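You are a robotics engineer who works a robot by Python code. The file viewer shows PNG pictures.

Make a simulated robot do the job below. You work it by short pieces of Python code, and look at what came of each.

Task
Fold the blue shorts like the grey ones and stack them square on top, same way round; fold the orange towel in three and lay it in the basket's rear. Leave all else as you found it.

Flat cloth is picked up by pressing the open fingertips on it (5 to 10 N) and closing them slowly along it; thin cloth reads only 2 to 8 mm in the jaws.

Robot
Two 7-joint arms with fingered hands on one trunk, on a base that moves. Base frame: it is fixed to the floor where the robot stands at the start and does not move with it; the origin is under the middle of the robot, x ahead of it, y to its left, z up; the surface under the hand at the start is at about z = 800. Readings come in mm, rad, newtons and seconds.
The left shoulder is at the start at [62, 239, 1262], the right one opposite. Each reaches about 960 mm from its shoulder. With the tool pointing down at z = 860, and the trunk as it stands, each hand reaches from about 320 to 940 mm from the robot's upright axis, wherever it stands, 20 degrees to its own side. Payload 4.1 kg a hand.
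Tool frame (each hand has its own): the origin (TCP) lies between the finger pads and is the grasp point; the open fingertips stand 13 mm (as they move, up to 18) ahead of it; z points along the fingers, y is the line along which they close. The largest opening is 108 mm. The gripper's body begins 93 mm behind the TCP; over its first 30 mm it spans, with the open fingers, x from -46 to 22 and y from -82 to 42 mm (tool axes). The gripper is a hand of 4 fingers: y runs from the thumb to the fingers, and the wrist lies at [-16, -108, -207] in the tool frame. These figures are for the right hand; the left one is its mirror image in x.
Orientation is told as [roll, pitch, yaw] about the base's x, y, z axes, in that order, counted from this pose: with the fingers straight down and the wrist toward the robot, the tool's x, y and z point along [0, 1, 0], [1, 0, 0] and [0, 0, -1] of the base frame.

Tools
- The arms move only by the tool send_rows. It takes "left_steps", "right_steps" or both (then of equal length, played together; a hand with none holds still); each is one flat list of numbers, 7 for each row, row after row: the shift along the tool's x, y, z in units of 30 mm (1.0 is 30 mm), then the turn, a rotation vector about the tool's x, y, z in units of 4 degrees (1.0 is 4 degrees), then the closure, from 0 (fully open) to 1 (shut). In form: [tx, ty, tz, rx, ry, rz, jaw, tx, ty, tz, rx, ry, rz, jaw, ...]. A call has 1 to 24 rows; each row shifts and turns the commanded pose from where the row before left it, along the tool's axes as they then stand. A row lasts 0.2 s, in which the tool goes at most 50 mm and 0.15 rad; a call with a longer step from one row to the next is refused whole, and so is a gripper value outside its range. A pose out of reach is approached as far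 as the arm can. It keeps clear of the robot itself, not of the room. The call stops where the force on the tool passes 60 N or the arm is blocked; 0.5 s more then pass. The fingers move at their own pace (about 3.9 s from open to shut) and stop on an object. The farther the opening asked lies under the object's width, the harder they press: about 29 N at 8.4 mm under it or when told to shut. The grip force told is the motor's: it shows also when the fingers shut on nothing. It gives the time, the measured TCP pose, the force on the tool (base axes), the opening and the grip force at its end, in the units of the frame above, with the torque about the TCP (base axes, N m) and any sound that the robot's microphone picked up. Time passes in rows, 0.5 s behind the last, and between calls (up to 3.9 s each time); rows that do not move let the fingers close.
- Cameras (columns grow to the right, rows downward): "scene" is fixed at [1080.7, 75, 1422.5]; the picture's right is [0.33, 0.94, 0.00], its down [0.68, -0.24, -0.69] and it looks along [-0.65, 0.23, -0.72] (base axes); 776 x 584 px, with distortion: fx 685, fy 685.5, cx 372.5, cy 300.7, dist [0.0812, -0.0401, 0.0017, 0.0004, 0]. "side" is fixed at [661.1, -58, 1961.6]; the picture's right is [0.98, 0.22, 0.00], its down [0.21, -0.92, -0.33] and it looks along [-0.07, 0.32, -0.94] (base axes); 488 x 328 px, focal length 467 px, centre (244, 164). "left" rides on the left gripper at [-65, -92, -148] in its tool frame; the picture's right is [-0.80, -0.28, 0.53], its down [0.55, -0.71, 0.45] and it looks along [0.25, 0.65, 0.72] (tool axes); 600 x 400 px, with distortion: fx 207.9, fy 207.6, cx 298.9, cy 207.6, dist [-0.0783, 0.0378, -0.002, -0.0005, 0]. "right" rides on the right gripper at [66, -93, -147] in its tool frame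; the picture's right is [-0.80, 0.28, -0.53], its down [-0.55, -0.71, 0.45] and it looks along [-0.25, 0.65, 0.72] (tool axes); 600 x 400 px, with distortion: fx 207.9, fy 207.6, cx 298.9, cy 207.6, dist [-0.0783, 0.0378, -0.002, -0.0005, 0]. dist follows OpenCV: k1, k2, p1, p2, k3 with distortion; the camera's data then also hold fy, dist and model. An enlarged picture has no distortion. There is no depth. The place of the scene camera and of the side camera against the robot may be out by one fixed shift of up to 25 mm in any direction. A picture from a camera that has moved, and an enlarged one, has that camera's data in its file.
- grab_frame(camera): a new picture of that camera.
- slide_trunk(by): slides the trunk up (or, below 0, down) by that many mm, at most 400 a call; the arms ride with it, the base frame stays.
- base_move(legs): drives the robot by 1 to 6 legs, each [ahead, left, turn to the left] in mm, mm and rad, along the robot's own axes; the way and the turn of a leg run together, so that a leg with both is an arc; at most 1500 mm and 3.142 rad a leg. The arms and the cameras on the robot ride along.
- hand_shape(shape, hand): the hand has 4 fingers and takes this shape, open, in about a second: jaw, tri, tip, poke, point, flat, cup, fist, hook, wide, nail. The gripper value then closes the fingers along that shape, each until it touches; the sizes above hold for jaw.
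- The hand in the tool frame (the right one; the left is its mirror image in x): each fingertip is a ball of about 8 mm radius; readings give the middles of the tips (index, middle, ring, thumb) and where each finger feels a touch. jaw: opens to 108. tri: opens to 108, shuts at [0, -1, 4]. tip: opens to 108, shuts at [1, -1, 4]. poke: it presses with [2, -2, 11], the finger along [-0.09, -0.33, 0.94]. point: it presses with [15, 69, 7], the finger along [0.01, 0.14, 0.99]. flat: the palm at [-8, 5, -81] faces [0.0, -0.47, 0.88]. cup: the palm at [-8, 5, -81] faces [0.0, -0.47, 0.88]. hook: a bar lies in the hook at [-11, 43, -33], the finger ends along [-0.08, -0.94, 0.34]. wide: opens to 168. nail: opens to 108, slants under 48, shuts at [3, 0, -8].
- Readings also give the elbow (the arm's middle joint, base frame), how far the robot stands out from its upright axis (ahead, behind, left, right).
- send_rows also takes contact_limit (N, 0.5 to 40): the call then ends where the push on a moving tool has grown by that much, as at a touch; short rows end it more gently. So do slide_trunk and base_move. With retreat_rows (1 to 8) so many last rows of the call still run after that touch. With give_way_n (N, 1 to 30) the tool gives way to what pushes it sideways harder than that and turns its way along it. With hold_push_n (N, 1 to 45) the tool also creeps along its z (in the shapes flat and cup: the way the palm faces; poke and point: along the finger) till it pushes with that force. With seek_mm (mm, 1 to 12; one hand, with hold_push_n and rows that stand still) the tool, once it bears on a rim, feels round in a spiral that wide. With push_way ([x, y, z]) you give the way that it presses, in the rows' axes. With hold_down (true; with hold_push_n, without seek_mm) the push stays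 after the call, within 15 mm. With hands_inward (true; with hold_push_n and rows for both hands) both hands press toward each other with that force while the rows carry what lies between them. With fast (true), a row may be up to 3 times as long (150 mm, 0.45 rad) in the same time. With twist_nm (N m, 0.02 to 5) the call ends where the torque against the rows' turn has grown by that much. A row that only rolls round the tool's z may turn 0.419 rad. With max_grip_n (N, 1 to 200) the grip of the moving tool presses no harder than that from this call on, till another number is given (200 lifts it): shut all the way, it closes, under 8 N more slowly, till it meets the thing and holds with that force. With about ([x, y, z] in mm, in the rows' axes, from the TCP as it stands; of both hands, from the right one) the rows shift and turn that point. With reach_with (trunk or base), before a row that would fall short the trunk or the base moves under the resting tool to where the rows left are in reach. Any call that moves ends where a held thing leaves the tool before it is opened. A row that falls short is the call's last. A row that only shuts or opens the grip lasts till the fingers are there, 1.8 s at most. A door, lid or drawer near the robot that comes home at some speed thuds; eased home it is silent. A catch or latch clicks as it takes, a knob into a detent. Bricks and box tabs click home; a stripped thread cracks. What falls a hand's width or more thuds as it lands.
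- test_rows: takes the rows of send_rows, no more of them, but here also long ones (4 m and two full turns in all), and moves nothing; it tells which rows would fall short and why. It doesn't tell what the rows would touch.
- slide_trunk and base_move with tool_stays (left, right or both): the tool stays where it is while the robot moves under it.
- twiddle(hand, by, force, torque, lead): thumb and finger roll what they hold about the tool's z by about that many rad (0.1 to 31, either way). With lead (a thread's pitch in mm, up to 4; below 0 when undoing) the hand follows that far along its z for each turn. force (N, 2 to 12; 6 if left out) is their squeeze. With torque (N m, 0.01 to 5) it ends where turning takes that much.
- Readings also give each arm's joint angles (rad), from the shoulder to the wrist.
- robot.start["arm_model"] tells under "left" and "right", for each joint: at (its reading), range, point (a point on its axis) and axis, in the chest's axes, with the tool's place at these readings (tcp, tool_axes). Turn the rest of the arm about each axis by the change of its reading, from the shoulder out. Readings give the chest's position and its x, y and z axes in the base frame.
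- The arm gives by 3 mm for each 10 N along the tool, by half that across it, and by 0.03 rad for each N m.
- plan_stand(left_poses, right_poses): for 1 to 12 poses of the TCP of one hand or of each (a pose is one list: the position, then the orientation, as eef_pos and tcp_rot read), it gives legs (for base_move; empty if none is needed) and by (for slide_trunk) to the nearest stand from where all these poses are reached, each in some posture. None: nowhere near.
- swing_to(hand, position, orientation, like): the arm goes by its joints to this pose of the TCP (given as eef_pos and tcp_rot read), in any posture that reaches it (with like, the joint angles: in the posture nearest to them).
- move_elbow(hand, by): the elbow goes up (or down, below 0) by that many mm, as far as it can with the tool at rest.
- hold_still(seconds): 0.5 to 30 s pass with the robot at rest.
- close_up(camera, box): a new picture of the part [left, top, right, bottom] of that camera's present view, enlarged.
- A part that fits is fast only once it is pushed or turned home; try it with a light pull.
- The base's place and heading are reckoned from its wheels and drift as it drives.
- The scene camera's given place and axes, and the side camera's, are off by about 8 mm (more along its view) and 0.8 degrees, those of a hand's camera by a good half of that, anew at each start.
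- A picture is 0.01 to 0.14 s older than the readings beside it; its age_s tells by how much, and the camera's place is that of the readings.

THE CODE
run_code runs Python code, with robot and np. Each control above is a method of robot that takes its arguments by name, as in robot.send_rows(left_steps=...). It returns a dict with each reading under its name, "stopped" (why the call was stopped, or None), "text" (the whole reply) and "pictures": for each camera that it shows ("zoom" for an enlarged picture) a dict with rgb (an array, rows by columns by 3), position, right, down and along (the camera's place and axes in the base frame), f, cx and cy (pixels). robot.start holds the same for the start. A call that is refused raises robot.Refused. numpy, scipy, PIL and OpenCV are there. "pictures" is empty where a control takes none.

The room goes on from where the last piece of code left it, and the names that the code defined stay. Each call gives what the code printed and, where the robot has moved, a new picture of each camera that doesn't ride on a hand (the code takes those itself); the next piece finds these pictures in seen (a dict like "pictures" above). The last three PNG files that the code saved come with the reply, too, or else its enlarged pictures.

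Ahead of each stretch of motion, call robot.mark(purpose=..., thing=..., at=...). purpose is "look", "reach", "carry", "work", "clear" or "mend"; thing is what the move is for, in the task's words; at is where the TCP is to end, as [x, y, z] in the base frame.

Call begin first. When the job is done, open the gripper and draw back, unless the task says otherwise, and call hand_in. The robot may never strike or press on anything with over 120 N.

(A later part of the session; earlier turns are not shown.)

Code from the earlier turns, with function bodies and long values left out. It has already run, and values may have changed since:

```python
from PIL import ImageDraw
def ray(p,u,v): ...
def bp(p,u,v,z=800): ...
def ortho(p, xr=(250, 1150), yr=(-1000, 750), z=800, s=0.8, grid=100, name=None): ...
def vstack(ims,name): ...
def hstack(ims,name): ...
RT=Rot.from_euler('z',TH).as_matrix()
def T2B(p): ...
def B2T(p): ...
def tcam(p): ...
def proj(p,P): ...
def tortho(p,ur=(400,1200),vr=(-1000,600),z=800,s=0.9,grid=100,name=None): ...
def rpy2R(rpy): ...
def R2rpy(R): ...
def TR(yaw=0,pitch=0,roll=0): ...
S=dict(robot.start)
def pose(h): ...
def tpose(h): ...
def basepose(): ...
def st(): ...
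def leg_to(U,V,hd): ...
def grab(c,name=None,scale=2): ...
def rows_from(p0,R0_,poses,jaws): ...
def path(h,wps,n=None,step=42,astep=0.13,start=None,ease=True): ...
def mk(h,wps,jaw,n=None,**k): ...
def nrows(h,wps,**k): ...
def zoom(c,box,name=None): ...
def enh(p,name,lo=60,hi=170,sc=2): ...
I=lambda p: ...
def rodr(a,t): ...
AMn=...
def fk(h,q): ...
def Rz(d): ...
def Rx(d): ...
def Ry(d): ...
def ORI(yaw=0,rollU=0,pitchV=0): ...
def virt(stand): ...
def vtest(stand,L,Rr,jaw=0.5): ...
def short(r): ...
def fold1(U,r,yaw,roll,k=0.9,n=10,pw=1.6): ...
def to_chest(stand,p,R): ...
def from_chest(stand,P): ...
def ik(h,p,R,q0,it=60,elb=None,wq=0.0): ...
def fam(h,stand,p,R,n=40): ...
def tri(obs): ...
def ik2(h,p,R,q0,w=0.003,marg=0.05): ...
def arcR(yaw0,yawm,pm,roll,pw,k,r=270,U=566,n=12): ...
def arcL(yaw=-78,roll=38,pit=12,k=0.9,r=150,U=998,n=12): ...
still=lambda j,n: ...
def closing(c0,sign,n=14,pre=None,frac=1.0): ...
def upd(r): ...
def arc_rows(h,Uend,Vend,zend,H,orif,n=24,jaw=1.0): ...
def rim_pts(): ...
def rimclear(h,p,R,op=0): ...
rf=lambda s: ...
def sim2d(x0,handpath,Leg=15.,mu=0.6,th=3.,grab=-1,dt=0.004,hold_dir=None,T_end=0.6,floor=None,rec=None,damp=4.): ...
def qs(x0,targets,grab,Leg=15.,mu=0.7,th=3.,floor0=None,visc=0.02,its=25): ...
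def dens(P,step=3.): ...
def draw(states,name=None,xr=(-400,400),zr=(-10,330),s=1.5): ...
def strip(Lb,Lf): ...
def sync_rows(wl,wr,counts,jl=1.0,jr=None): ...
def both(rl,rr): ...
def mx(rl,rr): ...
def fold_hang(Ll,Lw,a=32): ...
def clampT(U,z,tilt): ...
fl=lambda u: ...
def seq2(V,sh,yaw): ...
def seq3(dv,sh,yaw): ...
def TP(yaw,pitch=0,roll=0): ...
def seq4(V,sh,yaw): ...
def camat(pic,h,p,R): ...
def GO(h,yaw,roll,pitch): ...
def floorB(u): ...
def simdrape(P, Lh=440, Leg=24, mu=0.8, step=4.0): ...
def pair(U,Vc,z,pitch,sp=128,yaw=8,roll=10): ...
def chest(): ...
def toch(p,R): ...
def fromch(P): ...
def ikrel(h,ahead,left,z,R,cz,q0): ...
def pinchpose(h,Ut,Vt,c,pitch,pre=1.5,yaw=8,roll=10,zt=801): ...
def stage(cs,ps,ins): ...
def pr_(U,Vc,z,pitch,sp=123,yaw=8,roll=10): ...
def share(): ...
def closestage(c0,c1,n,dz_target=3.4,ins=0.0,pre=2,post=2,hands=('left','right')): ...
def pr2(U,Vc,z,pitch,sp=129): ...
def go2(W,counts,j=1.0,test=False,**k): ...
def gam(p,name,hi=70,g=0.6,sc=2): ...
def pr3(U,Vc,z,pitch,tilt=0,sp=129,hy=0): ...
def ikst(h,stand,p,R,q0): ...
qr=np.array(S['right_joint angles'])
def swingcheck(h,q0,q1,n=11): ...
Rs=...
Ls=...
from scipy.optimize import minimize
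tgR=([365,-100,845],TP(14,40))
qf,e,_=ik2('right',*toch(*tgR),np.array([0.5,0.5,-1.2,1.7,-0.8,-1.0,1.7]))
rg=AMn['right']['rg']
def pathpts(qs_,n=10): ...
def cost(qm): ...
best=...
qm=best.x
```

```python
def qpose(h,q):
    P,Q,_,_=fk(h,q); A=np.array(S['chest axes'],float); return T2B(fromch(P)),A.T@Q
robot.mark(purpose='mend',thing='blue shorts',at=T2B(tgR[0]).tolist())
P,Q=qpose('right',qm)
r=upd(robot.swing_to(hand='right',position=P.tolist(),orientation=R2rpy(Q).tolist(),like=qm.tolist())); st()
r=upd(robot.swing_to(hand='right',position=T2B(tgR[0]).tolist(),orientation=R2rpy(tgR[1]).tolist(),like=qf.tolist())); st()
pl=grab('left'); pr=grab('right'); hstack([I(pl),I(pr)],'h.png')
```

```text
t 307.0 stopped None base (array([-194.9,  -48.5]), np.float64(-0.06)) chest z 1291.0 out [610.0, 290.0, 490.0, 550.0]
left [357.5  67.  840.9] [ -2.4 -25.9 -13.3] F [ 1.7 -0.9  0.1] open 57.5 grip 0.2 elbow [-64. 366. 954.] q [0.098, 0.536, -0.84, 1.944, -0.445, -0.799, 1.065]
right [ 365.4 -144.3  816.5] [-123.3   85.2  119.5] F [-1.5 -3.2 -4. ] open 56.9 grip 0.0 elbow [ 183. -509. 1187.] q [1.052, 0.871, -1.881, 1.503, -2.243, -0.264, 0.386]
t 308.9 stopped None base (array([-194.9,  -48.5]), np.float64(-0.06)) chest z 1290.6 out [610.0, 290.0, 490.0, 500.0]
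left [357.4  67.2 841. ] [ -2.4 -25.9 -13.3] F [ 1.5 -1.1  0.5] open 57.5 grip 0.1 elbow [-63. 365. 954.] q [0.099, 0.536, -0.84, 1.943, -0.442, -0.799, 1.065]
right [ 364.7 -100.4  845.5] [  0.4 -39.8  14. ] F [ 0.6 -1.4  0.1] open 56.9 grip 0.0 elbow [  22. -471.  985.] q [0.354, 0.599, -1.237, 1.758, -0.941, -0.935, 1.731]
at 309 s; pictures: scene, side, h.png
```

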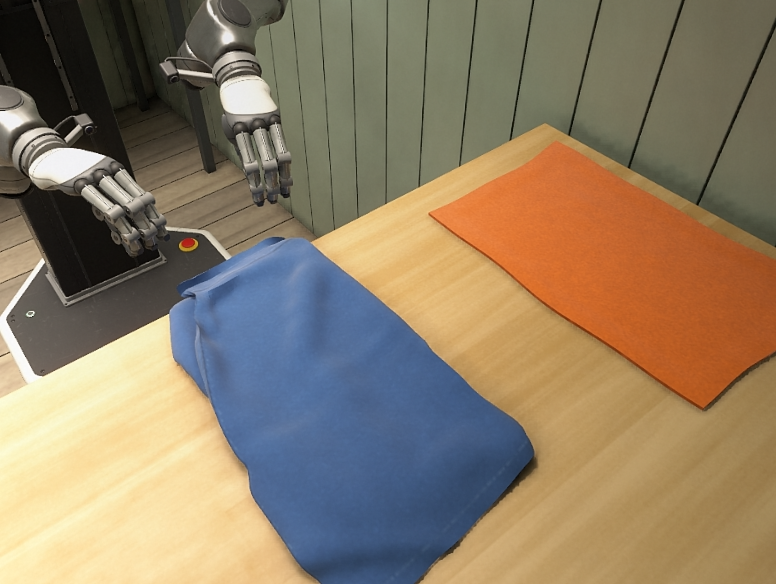

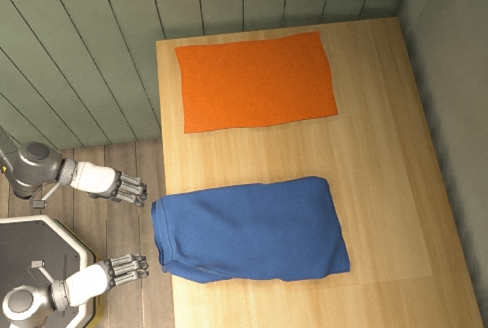

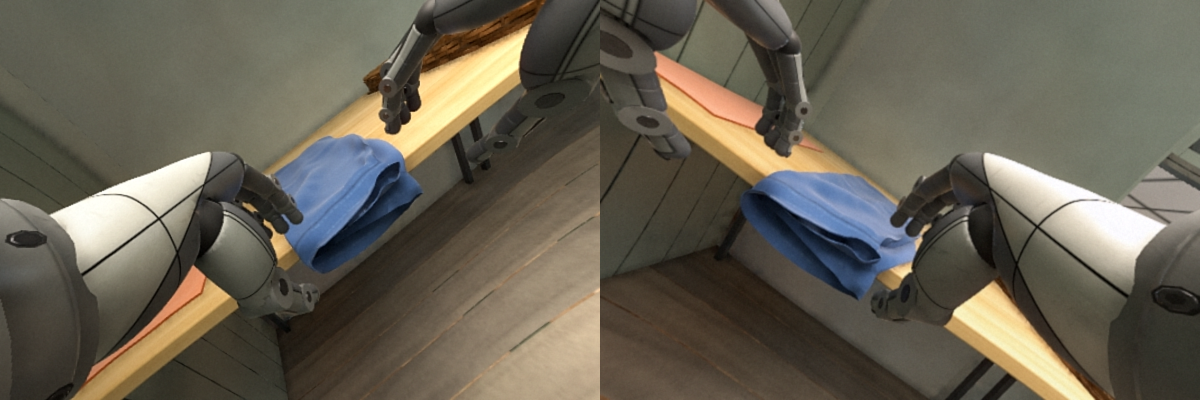

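```python
def proj(p,X):
    d=T2B(X)-np.array(p['position']); z=d@np.array(p['along']); return np.array([d@np.array(p['right'])/z*p['f']+p['cx'],d@np.array(p['down'])/z*p['f']+p['cy']])
def tipsT(h):
    p,R=pose(h); return B2T(p+np.array(S[h+'_fingertips'])@R.T)
def over(p,pts,name=None):
    im=I(p).copy(); d=ImageDraw.Draw(im)
    for X in pts:
        u,v=proj(p,X); d.ellipse([u-3,v-3,u+3,v+3],outline='red')
    if name: im.save(name)
    return im
zl2=zoom('left',[280,100,510,280]); zr2=zoom('right',[120,110,340,330])
edge=[[432.5,v,801] for v in range(-200,201,40)]
hstack([over(zl2,list(tipsT('left'))+list(tipsT('right'))+edge),over(zr2,list(tipsT('left'))+list(tipsT('right'))+edge)],'h.png')
zr3=zoom('right',[200,190,320,310],'zr.png')
```

```text
at 309 s; pictures: h.png, zr.png
```

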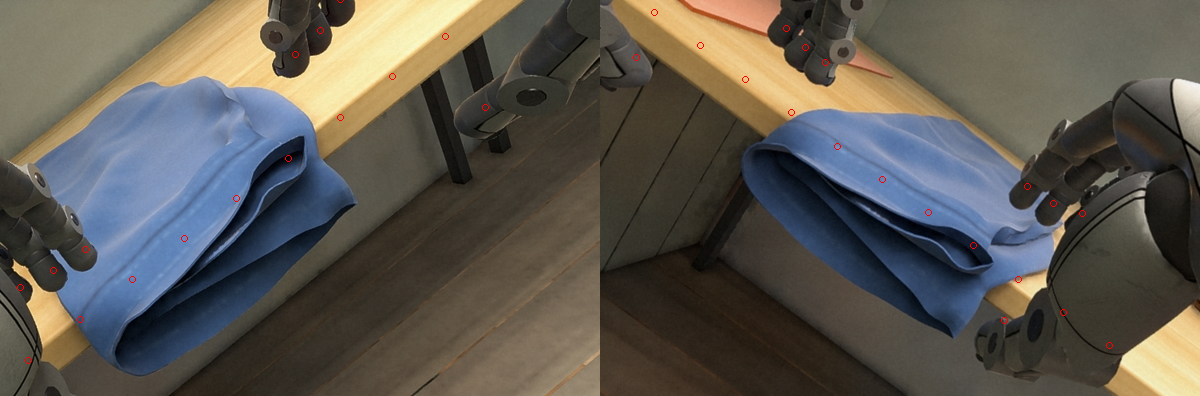

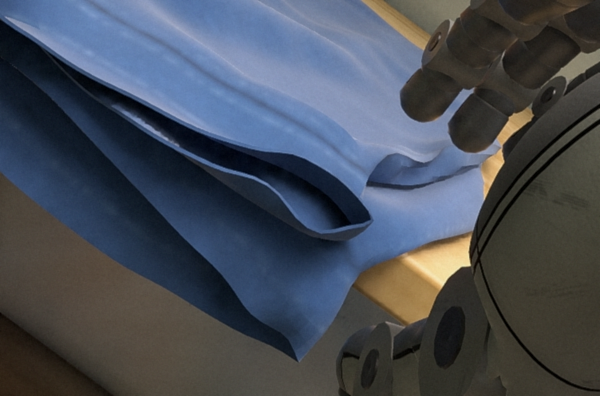

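```python
print('upper corner',tri([(zl2,303,137),(zr2,393,264)]))
print('upper low layer',tri([(zl2,303,168),(zr2,372,273)]))
print('under corner',tri([(zl2,356,204),(zr2,352,336)]))
print('fold',tri([(zl2,114,352),(zr2,142,160)]))
print('top mid',tri([(zl2,277,147),(zr2,362,243)]))
```

```text
upper corner (array([ 444.3, -100.6,  796.7]), [2.7, 2.7])
upper low layer (array([444.3, -91.7, 780. ]), [1.5, 1.5])
under corner (array([ 433.6, -107.4,  738. ]), [3.0, 3.0])
fold (array([416.4,  77.1, 768.9]), [8.3, 8.3])
top mid (array([426.6, -73.8, 807.3]), [6.8, 6.8])
at 309 s; pictures: none, as the robot has not moved
```

```python
def thumbpose(h,T,R,c):
    "TCP pose that puts the thumb's tip centre at T"
    s=1 if h=='right' else -1; y=8+54*(1-c)
    return (np.array(T,float)-RT.T@R@np.array([s*(1-8*(y-8)/54),-y,2.8]),R)
def go(WL,WR,counts,jl=1.0,jr=None,test=False,**k):
    rl,rr=sync_rows(WL,WR,counts,jl,jr); t=short(robot.test_rows(**both(rl,rr))); print(mx(rl,rr),t)
    if test or t!='every row is in reach': return None
    r=upd(robot.send_rows(**both(rl,rr),**k)); st(); return r
RR=TP(12,55); RL=TP(-14,68)
WR=[thumbpose('right',T,RR,0.5) for T in [(385,-76,788),(410,-72,795),(425,-70,811),(441,-68,817)]]
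WL=[thumbpose('left',T,R,0.2) for T,R in [((355,58,770),TP(-14,45)),((365,56,735),TP(-14,58)),((392,54,724),RL),((424,52,728),RL)]]
print([w[0].round() for w in WR],[w[0].round() for w in WL])
robot.mark(purpose='mend',thing='blue shorts',at=T2B(WR[-1][0]).tolist())
r=go(WL,WR,[4,3,3,3],[0.47,0.3,0.2,0.2,0.2],0.5)
zl2=zoom('left',[230,60,530,330]); zr2=zoom('right',[80,80,360,350]); hstack([I(zl2),I(zr2)],'h.png'); z1=zoom('scene',[130,200,350,380],'z1.png')
```

```text
[array([402., -69., 818.]), array([427., -65., 825.]), array([442., -63., 841.]), array([458., -61., 847.])] [array([387.,  44., 808.]), array([388.,  45., 780.]), array([407.,  45., 773.]), array([439.,  43., 777.])]
[(16, np.float64(4.8)), (18, np.float64(3.8))] every row is in reach
t 312.8 stopped None base (array([-194.9,  -48.5]), np.float64(-0.06)) chest z 1291.9 out [690.0, 290.0, 430.0, 430.0]
left [439.1  43.7 776.4] [  0.1 -68.  -13.9] F [0.8 0.8 1.9] open 85.7 grip 0.2 elbow [ 12. 296. 947.] q [0.293, 0.358, -0.864, 0.967, -2.178, -0.937, 2.806]
right [457.8 -61.5 847.3] [ -0.7 -55.   12.4] F [ 0.5 -1.7 -2. ] open 54.0 grip 0.0 elbow [  70. -398.  977.] q [0.473, 0.408, -1.187, 1.316, -1.332, -0.906, 2.124]
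at 313 s; pictures: scene, side, h.png, z1.png
```

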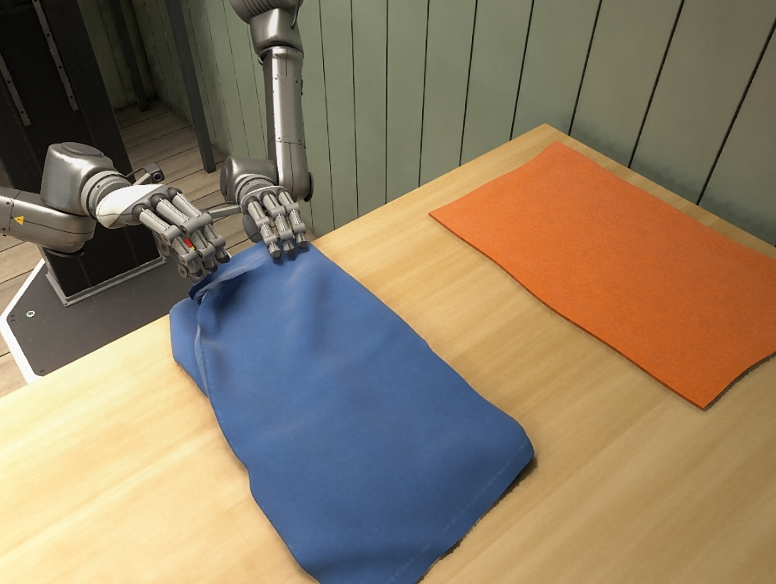

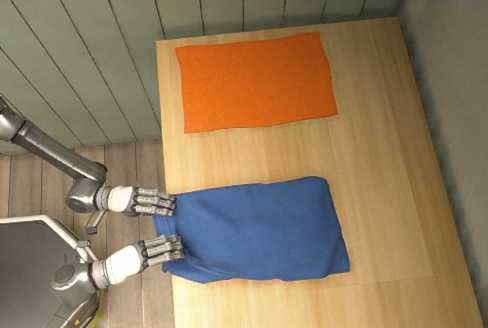

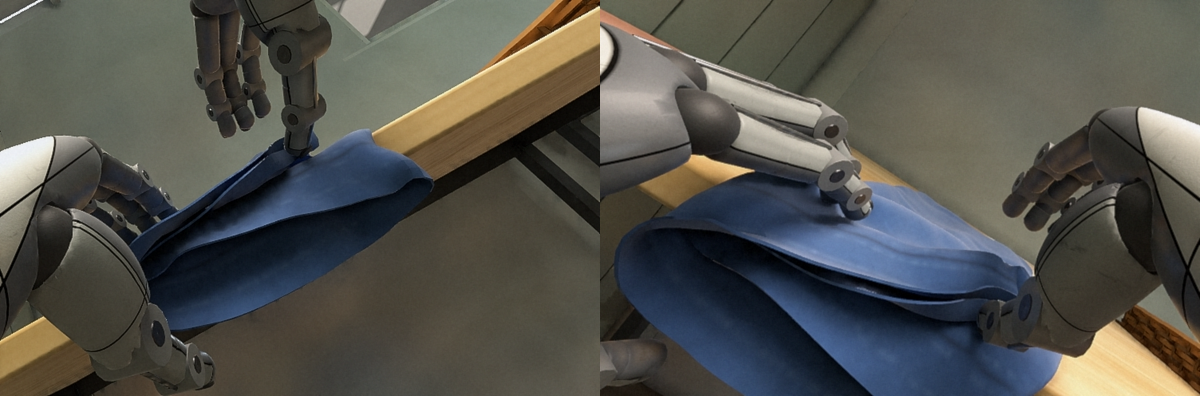

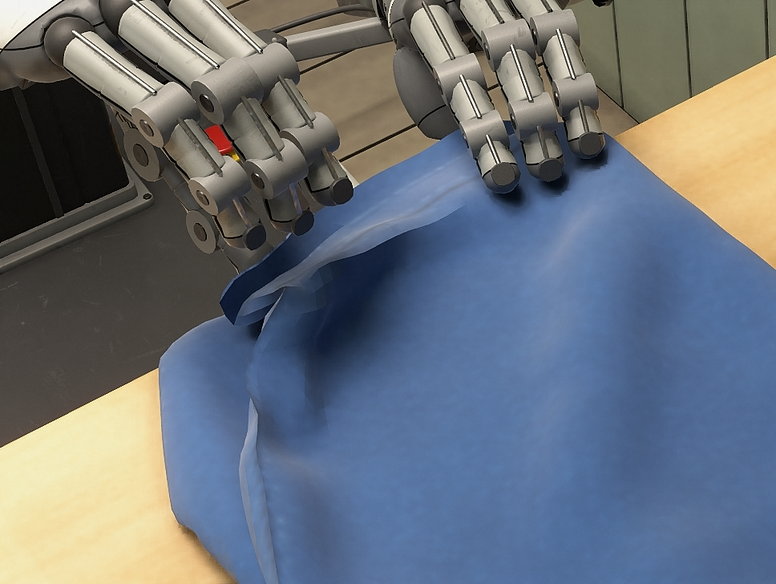

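```python
cl=[0.2,0.3,0.6,0.9,1.0]; cr=[0.5,0.5,0.72,0.92,1.0]
WL=[thumbpose('left',T,TP(-14,p),c) for T,p,c in zip([(418,52,753),(406,52,785),(403,52,795),(403,52,796)],[67,63,58,58],cl[1:])]
WR=[thumbpose('right',T,TP(12,p),c) for T,p,c in zip([(441,-68,818),(442,-68,818),(442,-68,818),(442,-68,818)],[36,28,28,28],cr[1:])]
r=go(WL,WR,[4,6,6,4],cl,cr,max_grip_n=15)
zl2=zoom('left',[230,60,530,330]); zr2=zoom('right',[80,80,360,350]); hstack([I(zl2),I(zr2)],'h.png'); z1=zoom('scene',[130,200,350,380],'z1.png')
```

```text
[(6, np.float64(0.8)), (4, np.float64(4.8))] every row is in reach
t 317.2 stopped None base (array([-194.9,  -48.5]), np.float64(-0.06)) chest z 1291.4 out [680.0, 290.0, 470.0, 440.0]
left [404.7  52.3 803.9] [ -0.2 -58.2 -14. ] F [ 0.7 -0.9  3.1] open 6.9 grip 15.4 elbow [-46. 336. 944.] q [0.138, 0.449, -0.766, 1.34, -2.004, -0.63, 2.525]
right [447.9 -67.9 823.4] [  0.  -28.2  11.8] F [ 1.8 -1.8 -0.1] open 9.4 grip 15.0 elbow [  87. -408.  990.] q [0.518, 0.445, -1.187, 1.567, -0.534, -0.923, 1.508]
at 317 s; pictures: scene, side, h.png, z1.png
```

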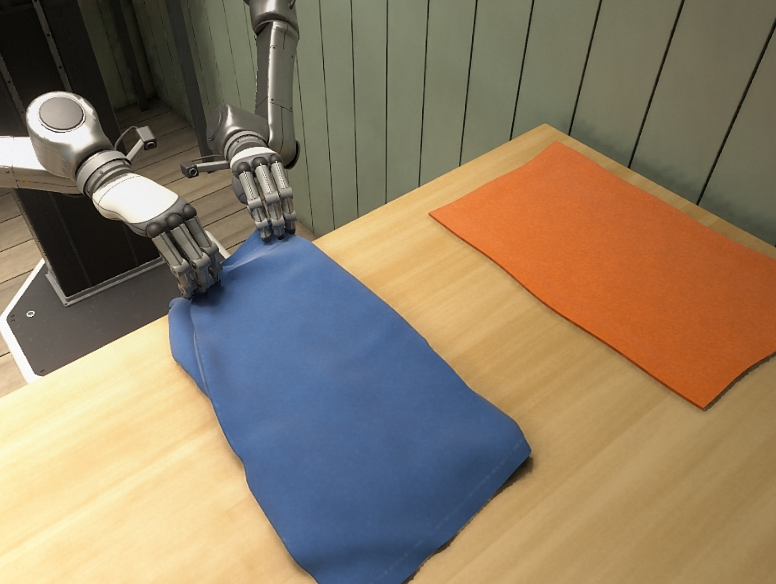

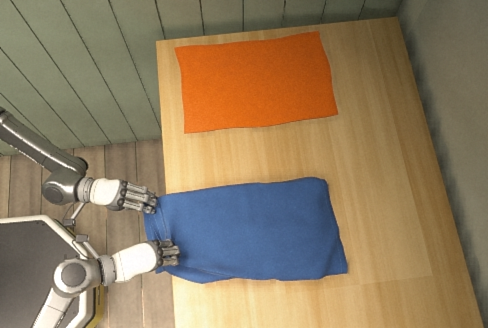

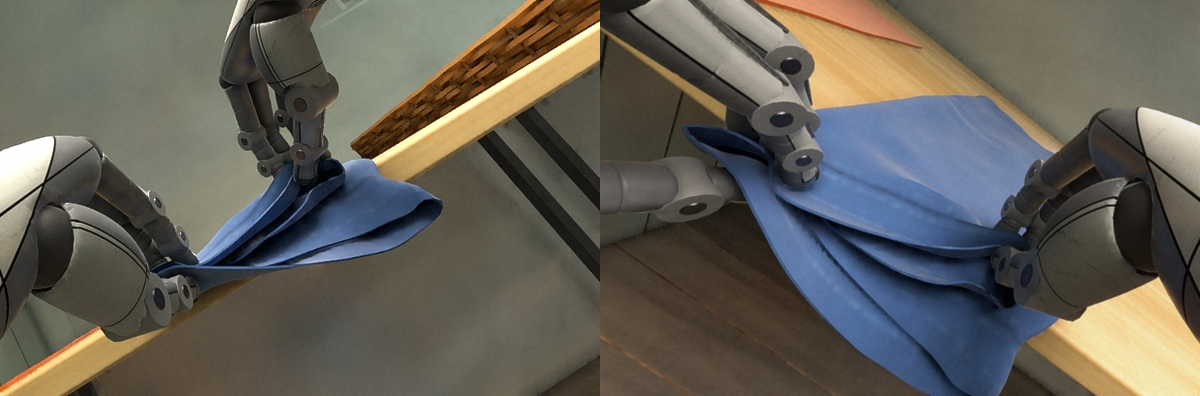

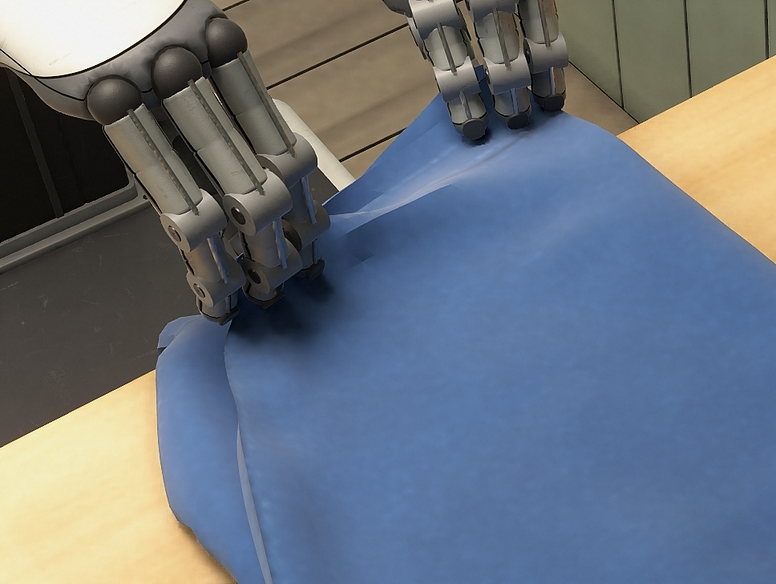

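```python
robot.mark(purpose='mend',thing='blue shorts',at=T2B([378,-80,812]).tolist())
r=go(None,[([420,-76,842],TP(12,42)),([378,-80,812],TP(12,58))],[4,5],1.0)
zl2=zoom('left',[230,60,530,330]); zr2=zoom('right',[80,80,380,400]); hstack([I(zl2),I(zr2)],'h.png'); ps=grab('scene','s.png')
z2=zoom('side',[120,140,380,315]); tortho(z2,(330,930),(-250,200),806,1.5,50,'o.png')
```

```text
[(14, np.float64(3.5))] every row is in reach
t 319.5 stopped None base (array([-194.9,  -48.5]), np.float64(-0.06)) chest z 1292.0 out [620.0, 290.0, 470.0, 450.0]
left [404.4  52.  803.7] [ -0.2 -58.1 -14.1] F [-0.7 -4.8  0.5] open 1.6 grip 15.3 elbow [-46. 336. 945.] q [0.138, 0.449, -0.768, 1.339, -2.004, -0.63, 2.527]
right [378.  -79.4 811.9] [  0.  -58.   12.3] F [ 3.   1.3 -2.4] open 5.9 grip 15.4 elbow [  18. -420.  959.] q [0.333, 0.452, -1.229, 1.36, -1.525, -1.007, 2.234]
at 320 s; pictures: scene, side, h.png, s.png
```

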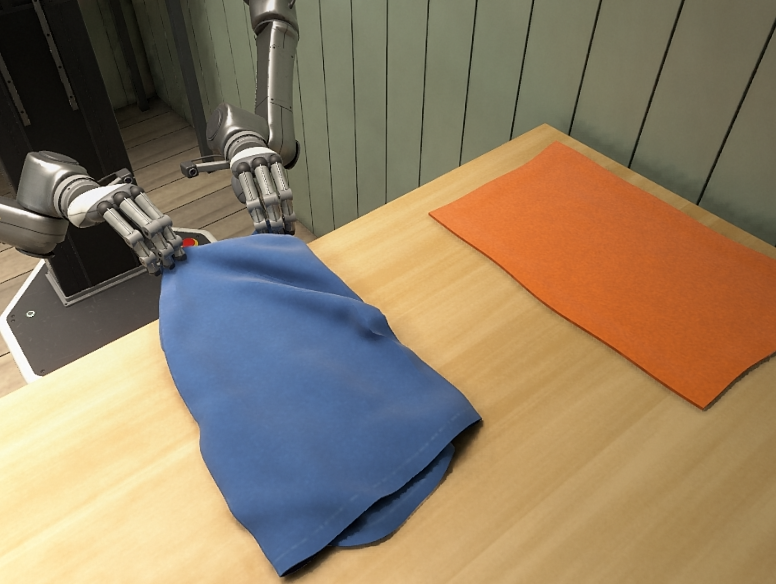

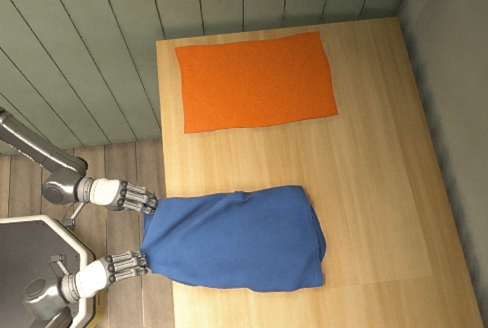

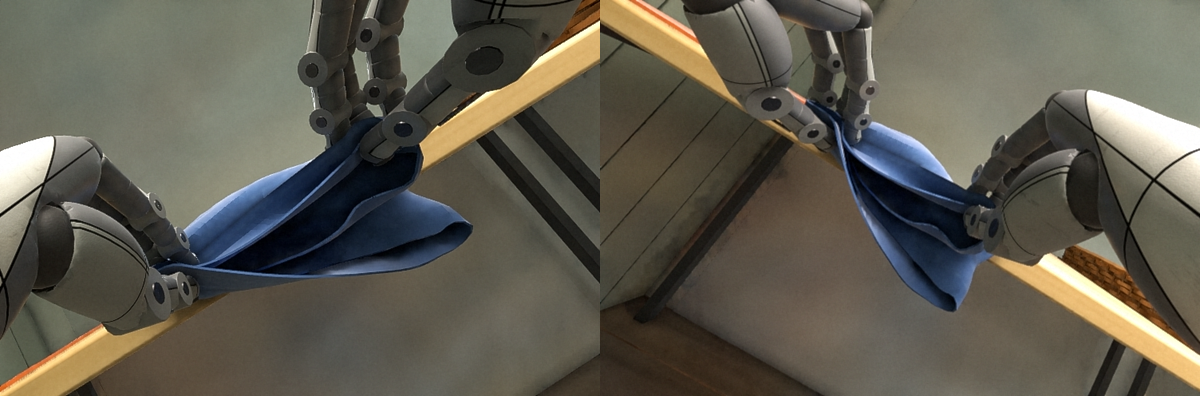

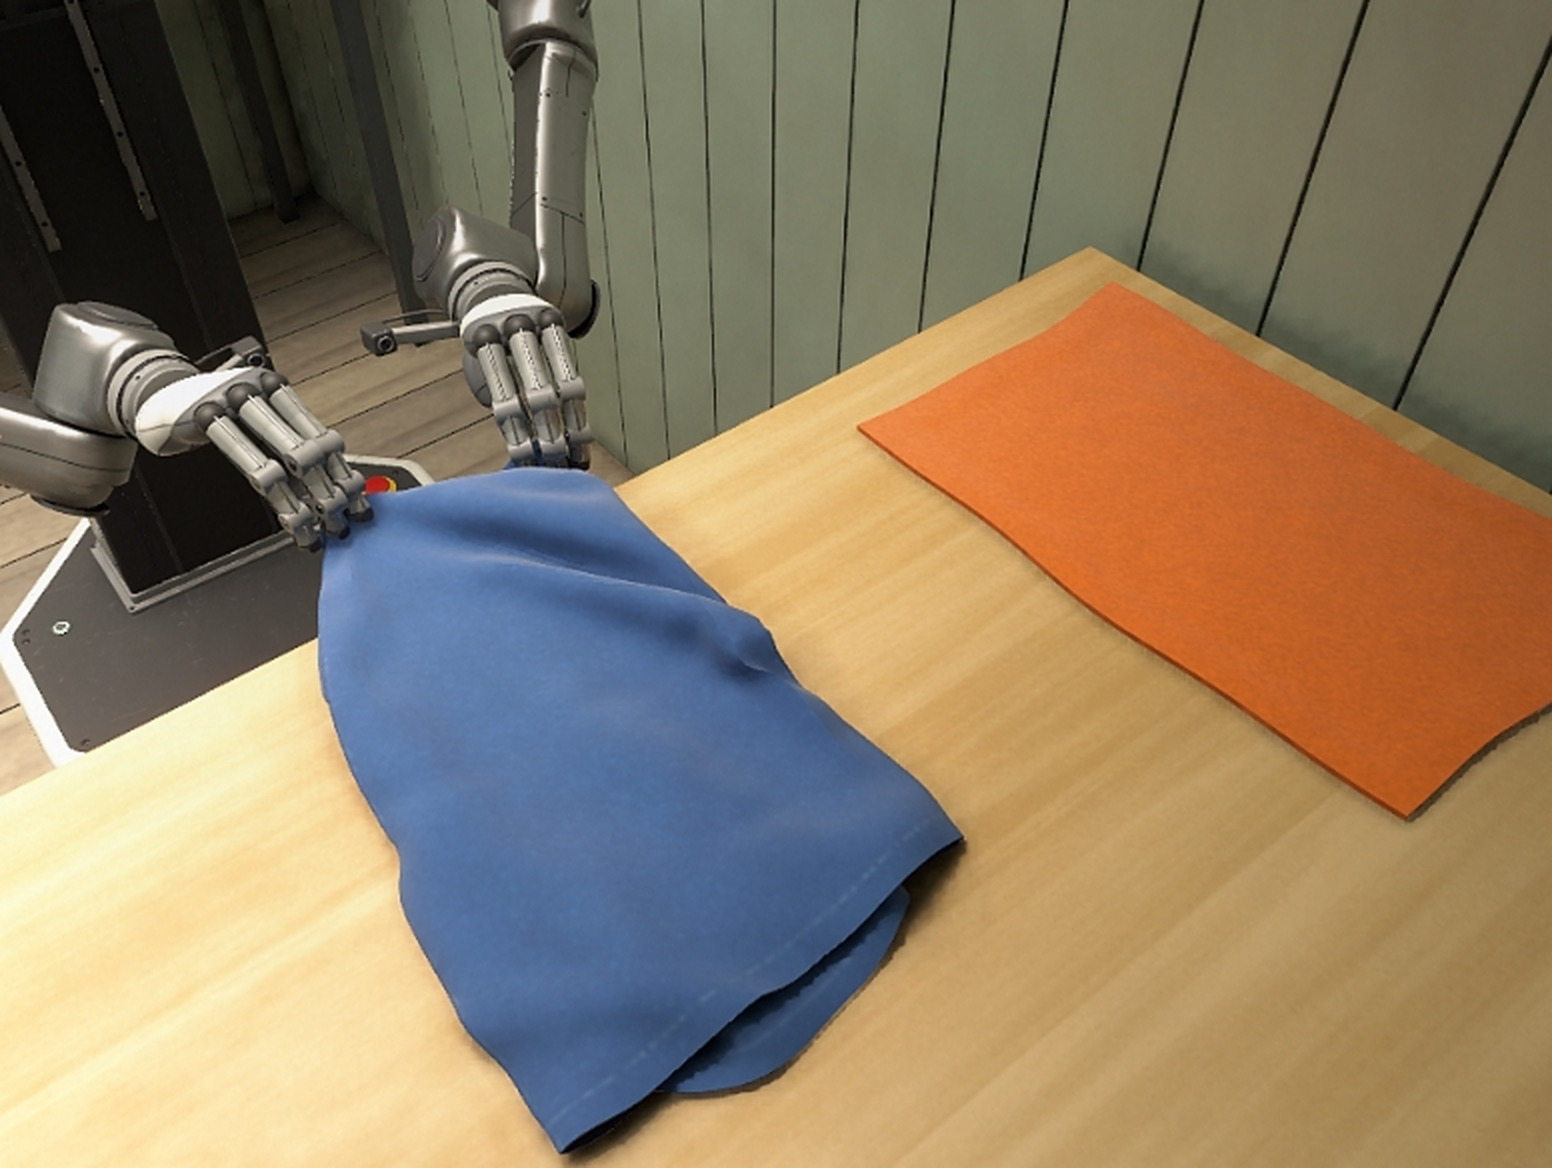

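```python
cr=[1,0.7,0.45,0.3]
WR=[thumbpose('right',T,TP(12,p),c) for T,p,c in zip([(368,-81,802),(338,-84,785),(350,-84,730)],[60,62,68],cr[1:])]
r=go(None,WR,[6,4,4],cr)
zl2=zoom('left',[230,60,530,330]); zr2=zoom('right',[80,40,400,360]); hstack([I(zl2),I(zr2)],'h.png'); ps=grab('scene')
z2=zoom('side',[120,140,380,315]); tortho(z2,(330,930),(-250,200),806,1.5,50,'o.png'); zs=zoom('side',[110,190,210,300],'zs.png')
```

```text
[(17, np.float64(1.5))] every row is in reach
t 323.1 stopped None base (array([-194.9,  -48.5]), np.float64(-0.06)) chest z 1292.0 out [620.0, 290.0, 470.0, 410.0]
left [404.7  52.5 803.8] [ -0.3 -58.1 -13.9] F [ 0.5 -1.8  0.8] open 1.0 grip 14.4 elbow [-46. 336. 944.] q [0.138, 0.449, -0.766, 1.339, -2.004, -0.63, 2.525]
right [363.8 -76.8 774. ] [  0.1 -68.1  11.8] F [ 2.1 -1.7 -2.1] open 57.7 grip 0.0 elbow [  19. -381.  947.] q [0.34, 0.349, -1.286, 1.058, -1.759, -1.216, 2.513]
at 323 s; pictures: scene, side, h.png, zs.png
```

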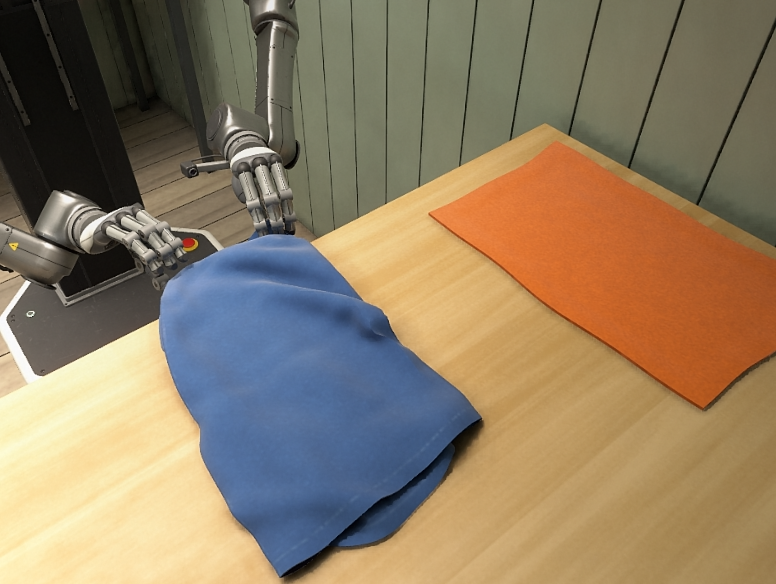

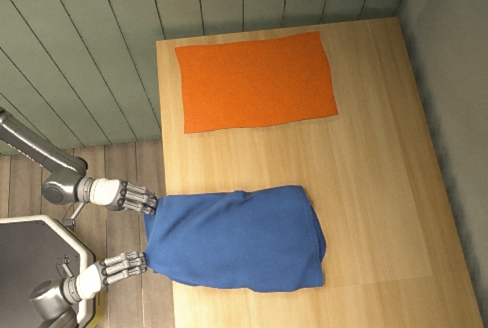

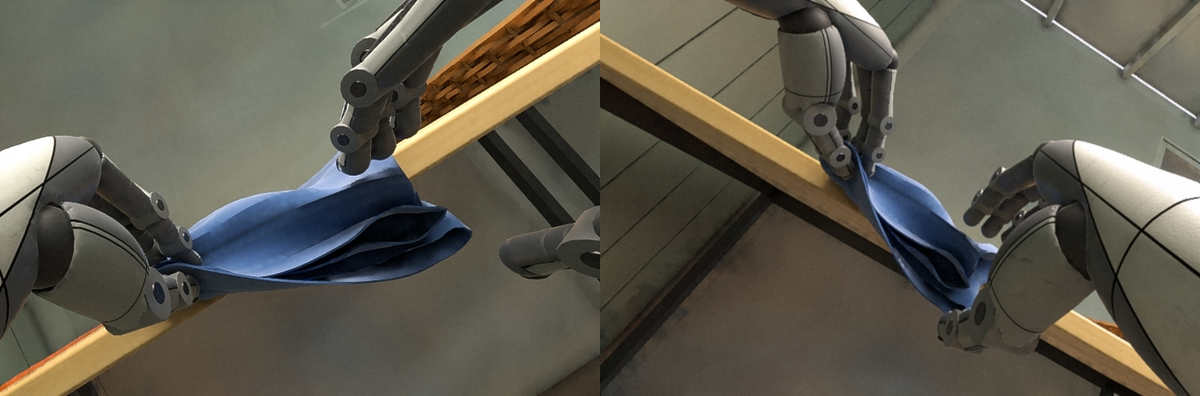

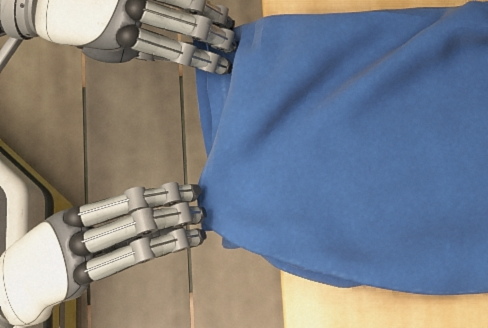

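```python
def atV(p,u,v,V):
    d=B2T(ray(p,u,v)); o=B2T(p['position']); return (o+d*(V-o[1])/d[1]).round()
for n,uv,Vs in [('under',(472,232),(-95,-105,-115)),('upper',(445,208),(-85,-95,-105)),('under edge',(420,272),(-60,-70,-80)),('top edge',(385,210),(-50,-60,-70)),('R thumb',(522,255),(-84,)),('R index',(352,160),(-63,))]:
    print(n,[atV(zl2,*uv,V).tolist() for V in Vs])
print(tipsT('right').round())
for uv in [(197,60),(205,130),(198,185),(225,247),(280,268)]: print(B2T(bp(zs,*uv,790)).round())
zl3=zoom('left',[370,130,510,270],'zl.png'); zr3=zoom('right',[200,130,340,330],'zr.png')
```

```text
under [[390.0, -95.0, 742.0], [403.0, -105.0, 738.0], [417.0, -115.0, 733.0]]
upper [[380.0, -85.0, 762.0], [394.0, -95.0, 759.0], [408.0, -105.0, 755.0]]
under edge [[390.0, -60.0, 739.0], [409.0, -70.0, 732.0], [427.0, -80.0, 725.0]]
top edge [[363.0, -50.0, 780.0], [381.0, -60.0, 777.0], [398.0, -70.0, 774.0]]
R thumb [[361.0, -84.0, 734.0]]
R index [[382.0, -63.0, 808.0]]
[[ 381.  -64.  808.]
 [ 383.  -83.  808.]
 [ 383. -101.  810.]
 [ 354.  -83.  738.]]
[383.  43. 790.]
[387. -19. 790.]
[379. -65. 790.]
[ 399. -118.  790.]
[ 443. -140.  790.]
at 323 s; pictures: zl.png, zr.png
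```

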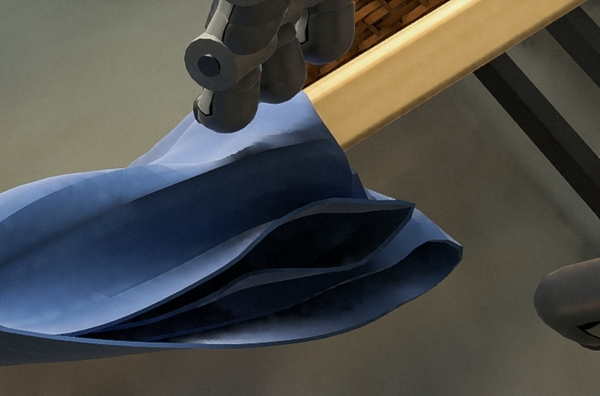

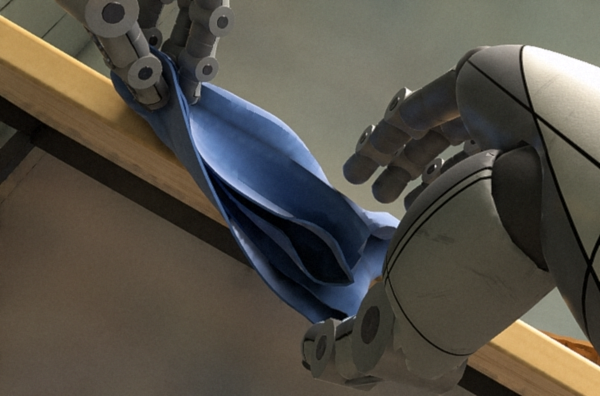

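```python
cr=[0.3,0.1,0.0,0.0,0.15,0.45]
WR=[thumbpose('right',T,TP(12,p),c) for T,p,c in zip([(358,-84,722),(388,-82,716),(422,-80,720),(418,-80,757),(400,-80,786)],[70,72,72,70,66],cr[1:])]
robot.mark(purpose='reach',thing='blue shorts',at=T2B([403,-80,794]).tolist())
r=go(None,WR,[4,3,3,4,6],cr)
zl3=zoom('left',[330,100,510,270],'zl.png'); zr3=zoom('right',[180,140,360,340],'zr.png'); zs=zoom('side',[110,190,210,300],'zs.png')
```

```text
[(14, np.float64(0.7))] every row is in reach
t 327.8 stopped None base (array([-194.9,  -48.5]), np.float64(-0.06)) chest z 1292.0 out [640.0, 290.0, 470.0, 430.0]
left [404.6  52.5 803.9] [ -0.3 -58.1 -14. ] F [ 0.5 -1.7  0.8] open 1.0 grip 14.7 elbow [-46. 336. 944.] q [0.138, 0.449, -0.766, 1.339, -2.004, -0.63, 2.525]
right [411.2 -74.2 821.6] [  0.6 -65.9  11.2] F [ 2.7 -1.5 -2.8] open 56.0 grip 0.0 elbow [  41. -396.  961.] q [0.396, 0.393, -1.22, 1.19, -1.658, -1.082, 2.4]
at 328 s; pictures: scene, side, zl.png, zr.png, zs.png
```

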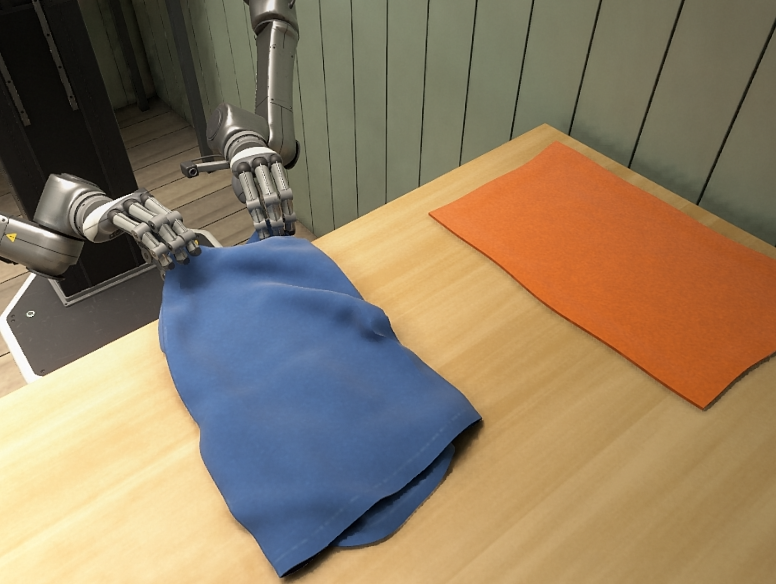

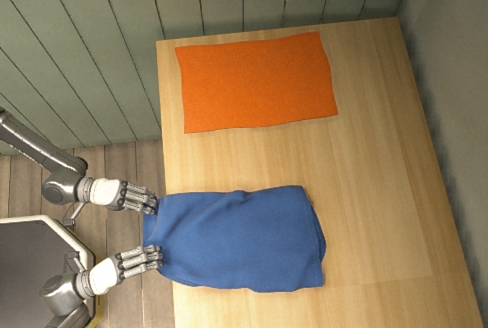

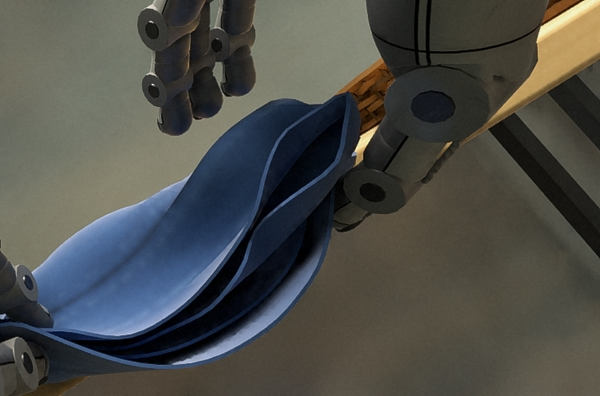

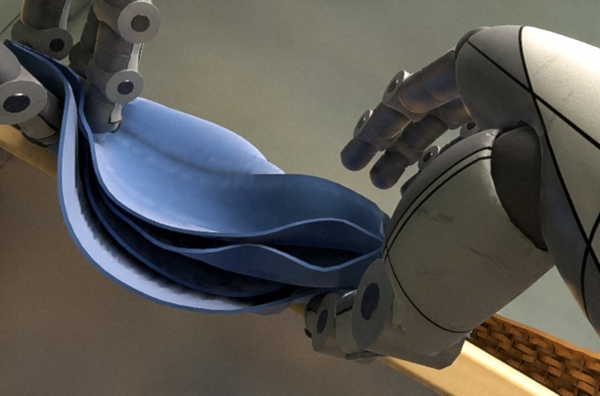

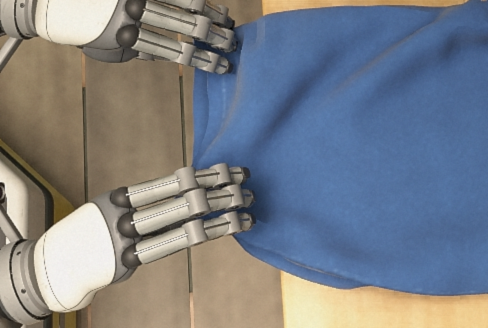

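```python
cr=[0.48,0.55,0.9,1.0]
WR=[thumbpose('right',T,TP(12,p),c) for T,p,c in zip([(414,-80,800),(415,-80,801),(415,-80,801)],[72,66,64],cr[1:])]
r=go(None,WR,[4,7,4],cr,max_grip_n=18)
zl3=zoom('left',[290,100,510,270],'zl.png'); zr3=zoom('right',[160,130,360,340],'zr.png'); zs=zoom('side',[110,190,210,300],'zs.png')
```

```text
[(5, np.float64(1.5))] every row is in reach
t 331.3 stopped None base (array([-194.9,  -48.5]), np.float64(-0.06)) chest z 1292.0 out [630.0, 290.0, 470.0, 430.0]
left [404.7  52.4 803.9] [ -0.3 -58.1 -14. ] F [ 0.6 -1.7  0.9] open 1.0 grip 14.3 elbow [-46. 336. 944.] q [0.138, 0.449, -0.766, 1.339, -2.004, -0.63, 2.525]
right [417.  -80.6 808.9] [ -0.1 -63.9  12.4] F [ 1.8 -2.5 -2.8] open 7.5 grip 17.7 elbow [  43. -398.  963.] q [0.403, 0.4, -1.222, 1.168, -1.648, -1.049, 2.421]
at 331 s; pictures: scene, side, zl.png, zr.png, zs.png
```

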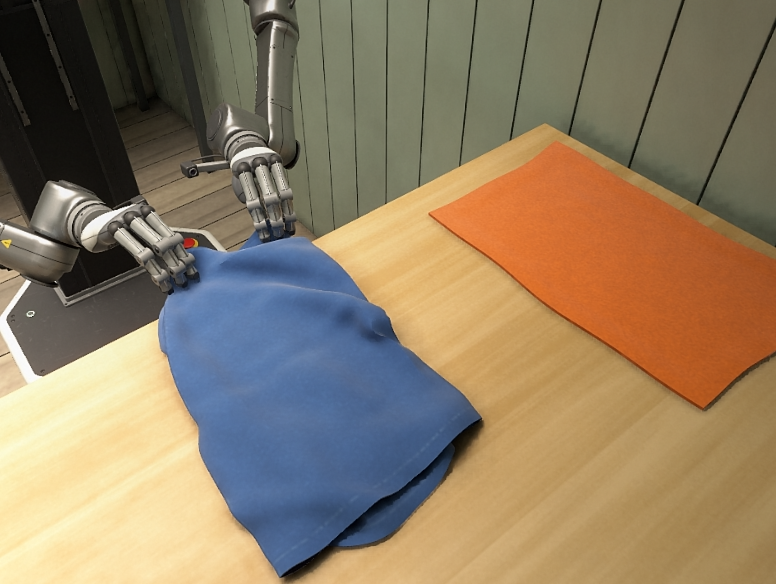

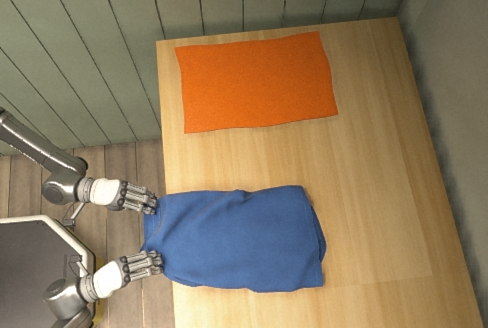

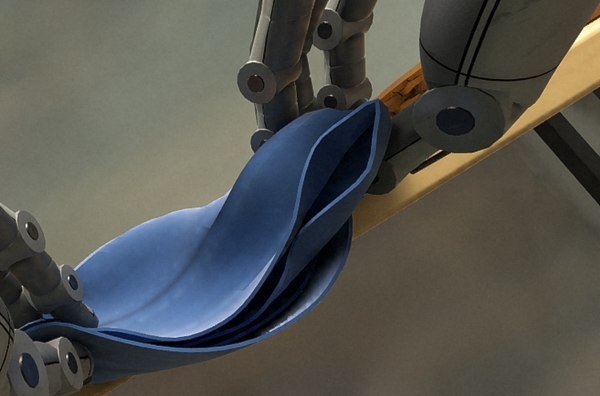

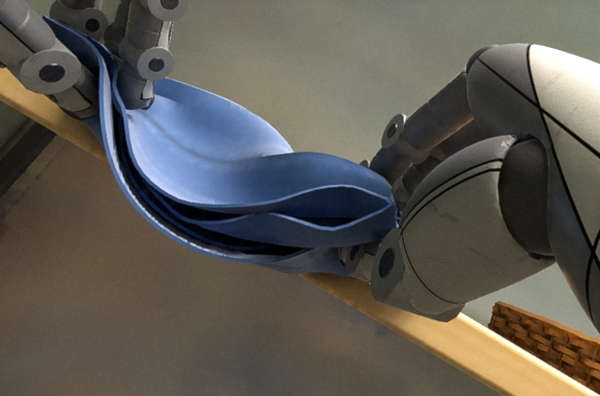

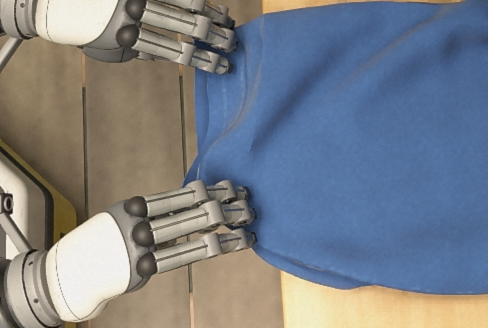

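```python
print(tipsT('right').round())
print('upper corner',tri([(zl3,381,103),(zr3,391,200)]), [atV(zl3,381,103,V).tolist() for V in (-70,-80,-90)])
print('upper inner',tri([(zl3,302,222),(zr3,272,213)]))
print('under edge',[atV(zl3,352,225,V).tolist() for V in (-50,-60,-70)],[atV(zr3,325,252,V).tolist() for V in (-55,-65,-75)])
z5=zoom('left',[390,140,470,220],'zl.png'); z6=zoom('right',[230,210,330,290],'zr.png'); z7=zoom('scene',[140,230,240,330],'z1.png')
```

```text
[[ 421.  -70.  815.]
 [ 427.  -87.  817.]
 [ 426. -107.  814.]
 [ 414.  -81.  800.]]
upper corner (array([365.6, -74.9, 813. ]), [1.8, 1.8]) [[358.0, -70.0, 814.0], [372.0, -80.0, 815.0], [386.0, -90.0, 816.0]]
upper inner (array([381.4, -40.4, 791.2]), [4.7, 4.7])
under edge [[375.0, -50.0, 787.0], [394.0, -60.0, 785.0], [413.0, -70.0, 783.0]] [[257.0, -55.0, 788.0], [385.0, -65.0, 784.0], [513.0, -75.0, 780.0]]
at 331 s; pictures: zl.png, zr.png, z1.png
```

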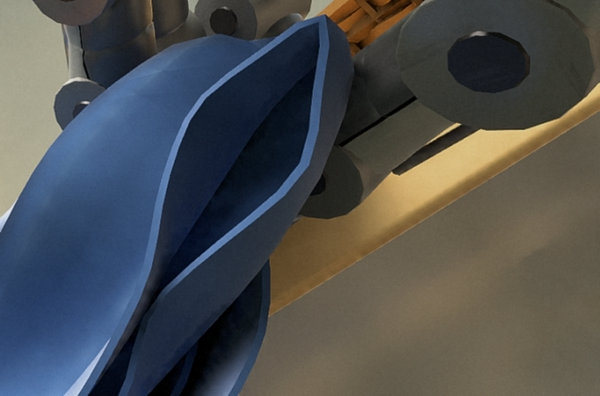

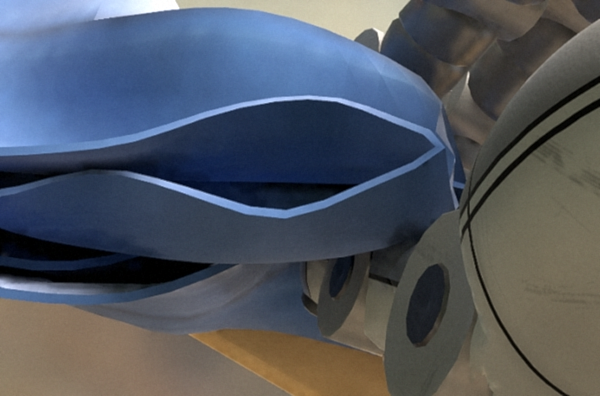

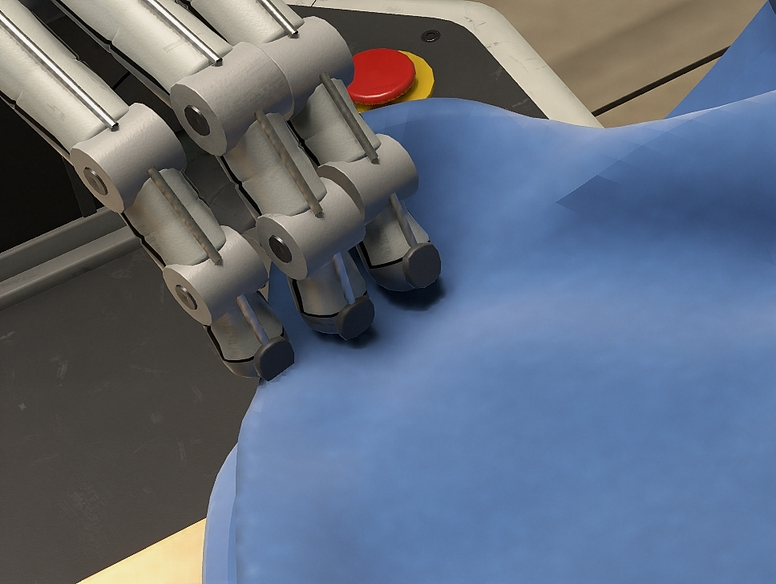

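```python
cr=[1,0.72,0.66]
WR=[thumbpose('right',T,TP(12,p),c) for T,p,c in zip([(406,-82,797),(386,-85,797)],[68,76],cr[1:])]
r=go(None,WR,[5,5],cr)
zl3=zoom('left',[290,100,510,270],'zl.png'); zr3=zoom('right',[160,130,360,340],'zr.png'); zs=zoom('side',[110,190,210,300],'zs.png'); print(tipsT('right').round())
```

```text
[(6, np.float64(1.6))] every row is in reach
t 333.9 stopped None base (array([-194.9,  -48.5]), np.float64(-0.06)) chest z 1292.0 out [620.0, 290.0, 470.0, 420.0]
left [404.6  52.5 803.9] [ -0.3 -58.1 -14. ] F [ 0.5 -1.7  0.8] open 1.0 grip 14.9 elbow [-46. 336. 944.] q [0.138, 0.449, -0.766, 1.339, -2.004, -0.63, 2.525]
right [388.8 -83.  823.6] [ -0.6 -76.2  12.5] F [ 2.4 -2.8 -3.1] open 35.4 grip 0.2 elbow [  38. -387.  957.] q [0.387, 0.368, -1.253, 1.075, -1.819, -1.274, 2.538]
[[ 397.  -72.  849.]
 [ 401.  -91.  848.]
 [ 401. -108.  850.]
 [ 386.  -86.  797.]]
at 334 s; pictures: scene, side, zl.png, zr.png, zs.png
```

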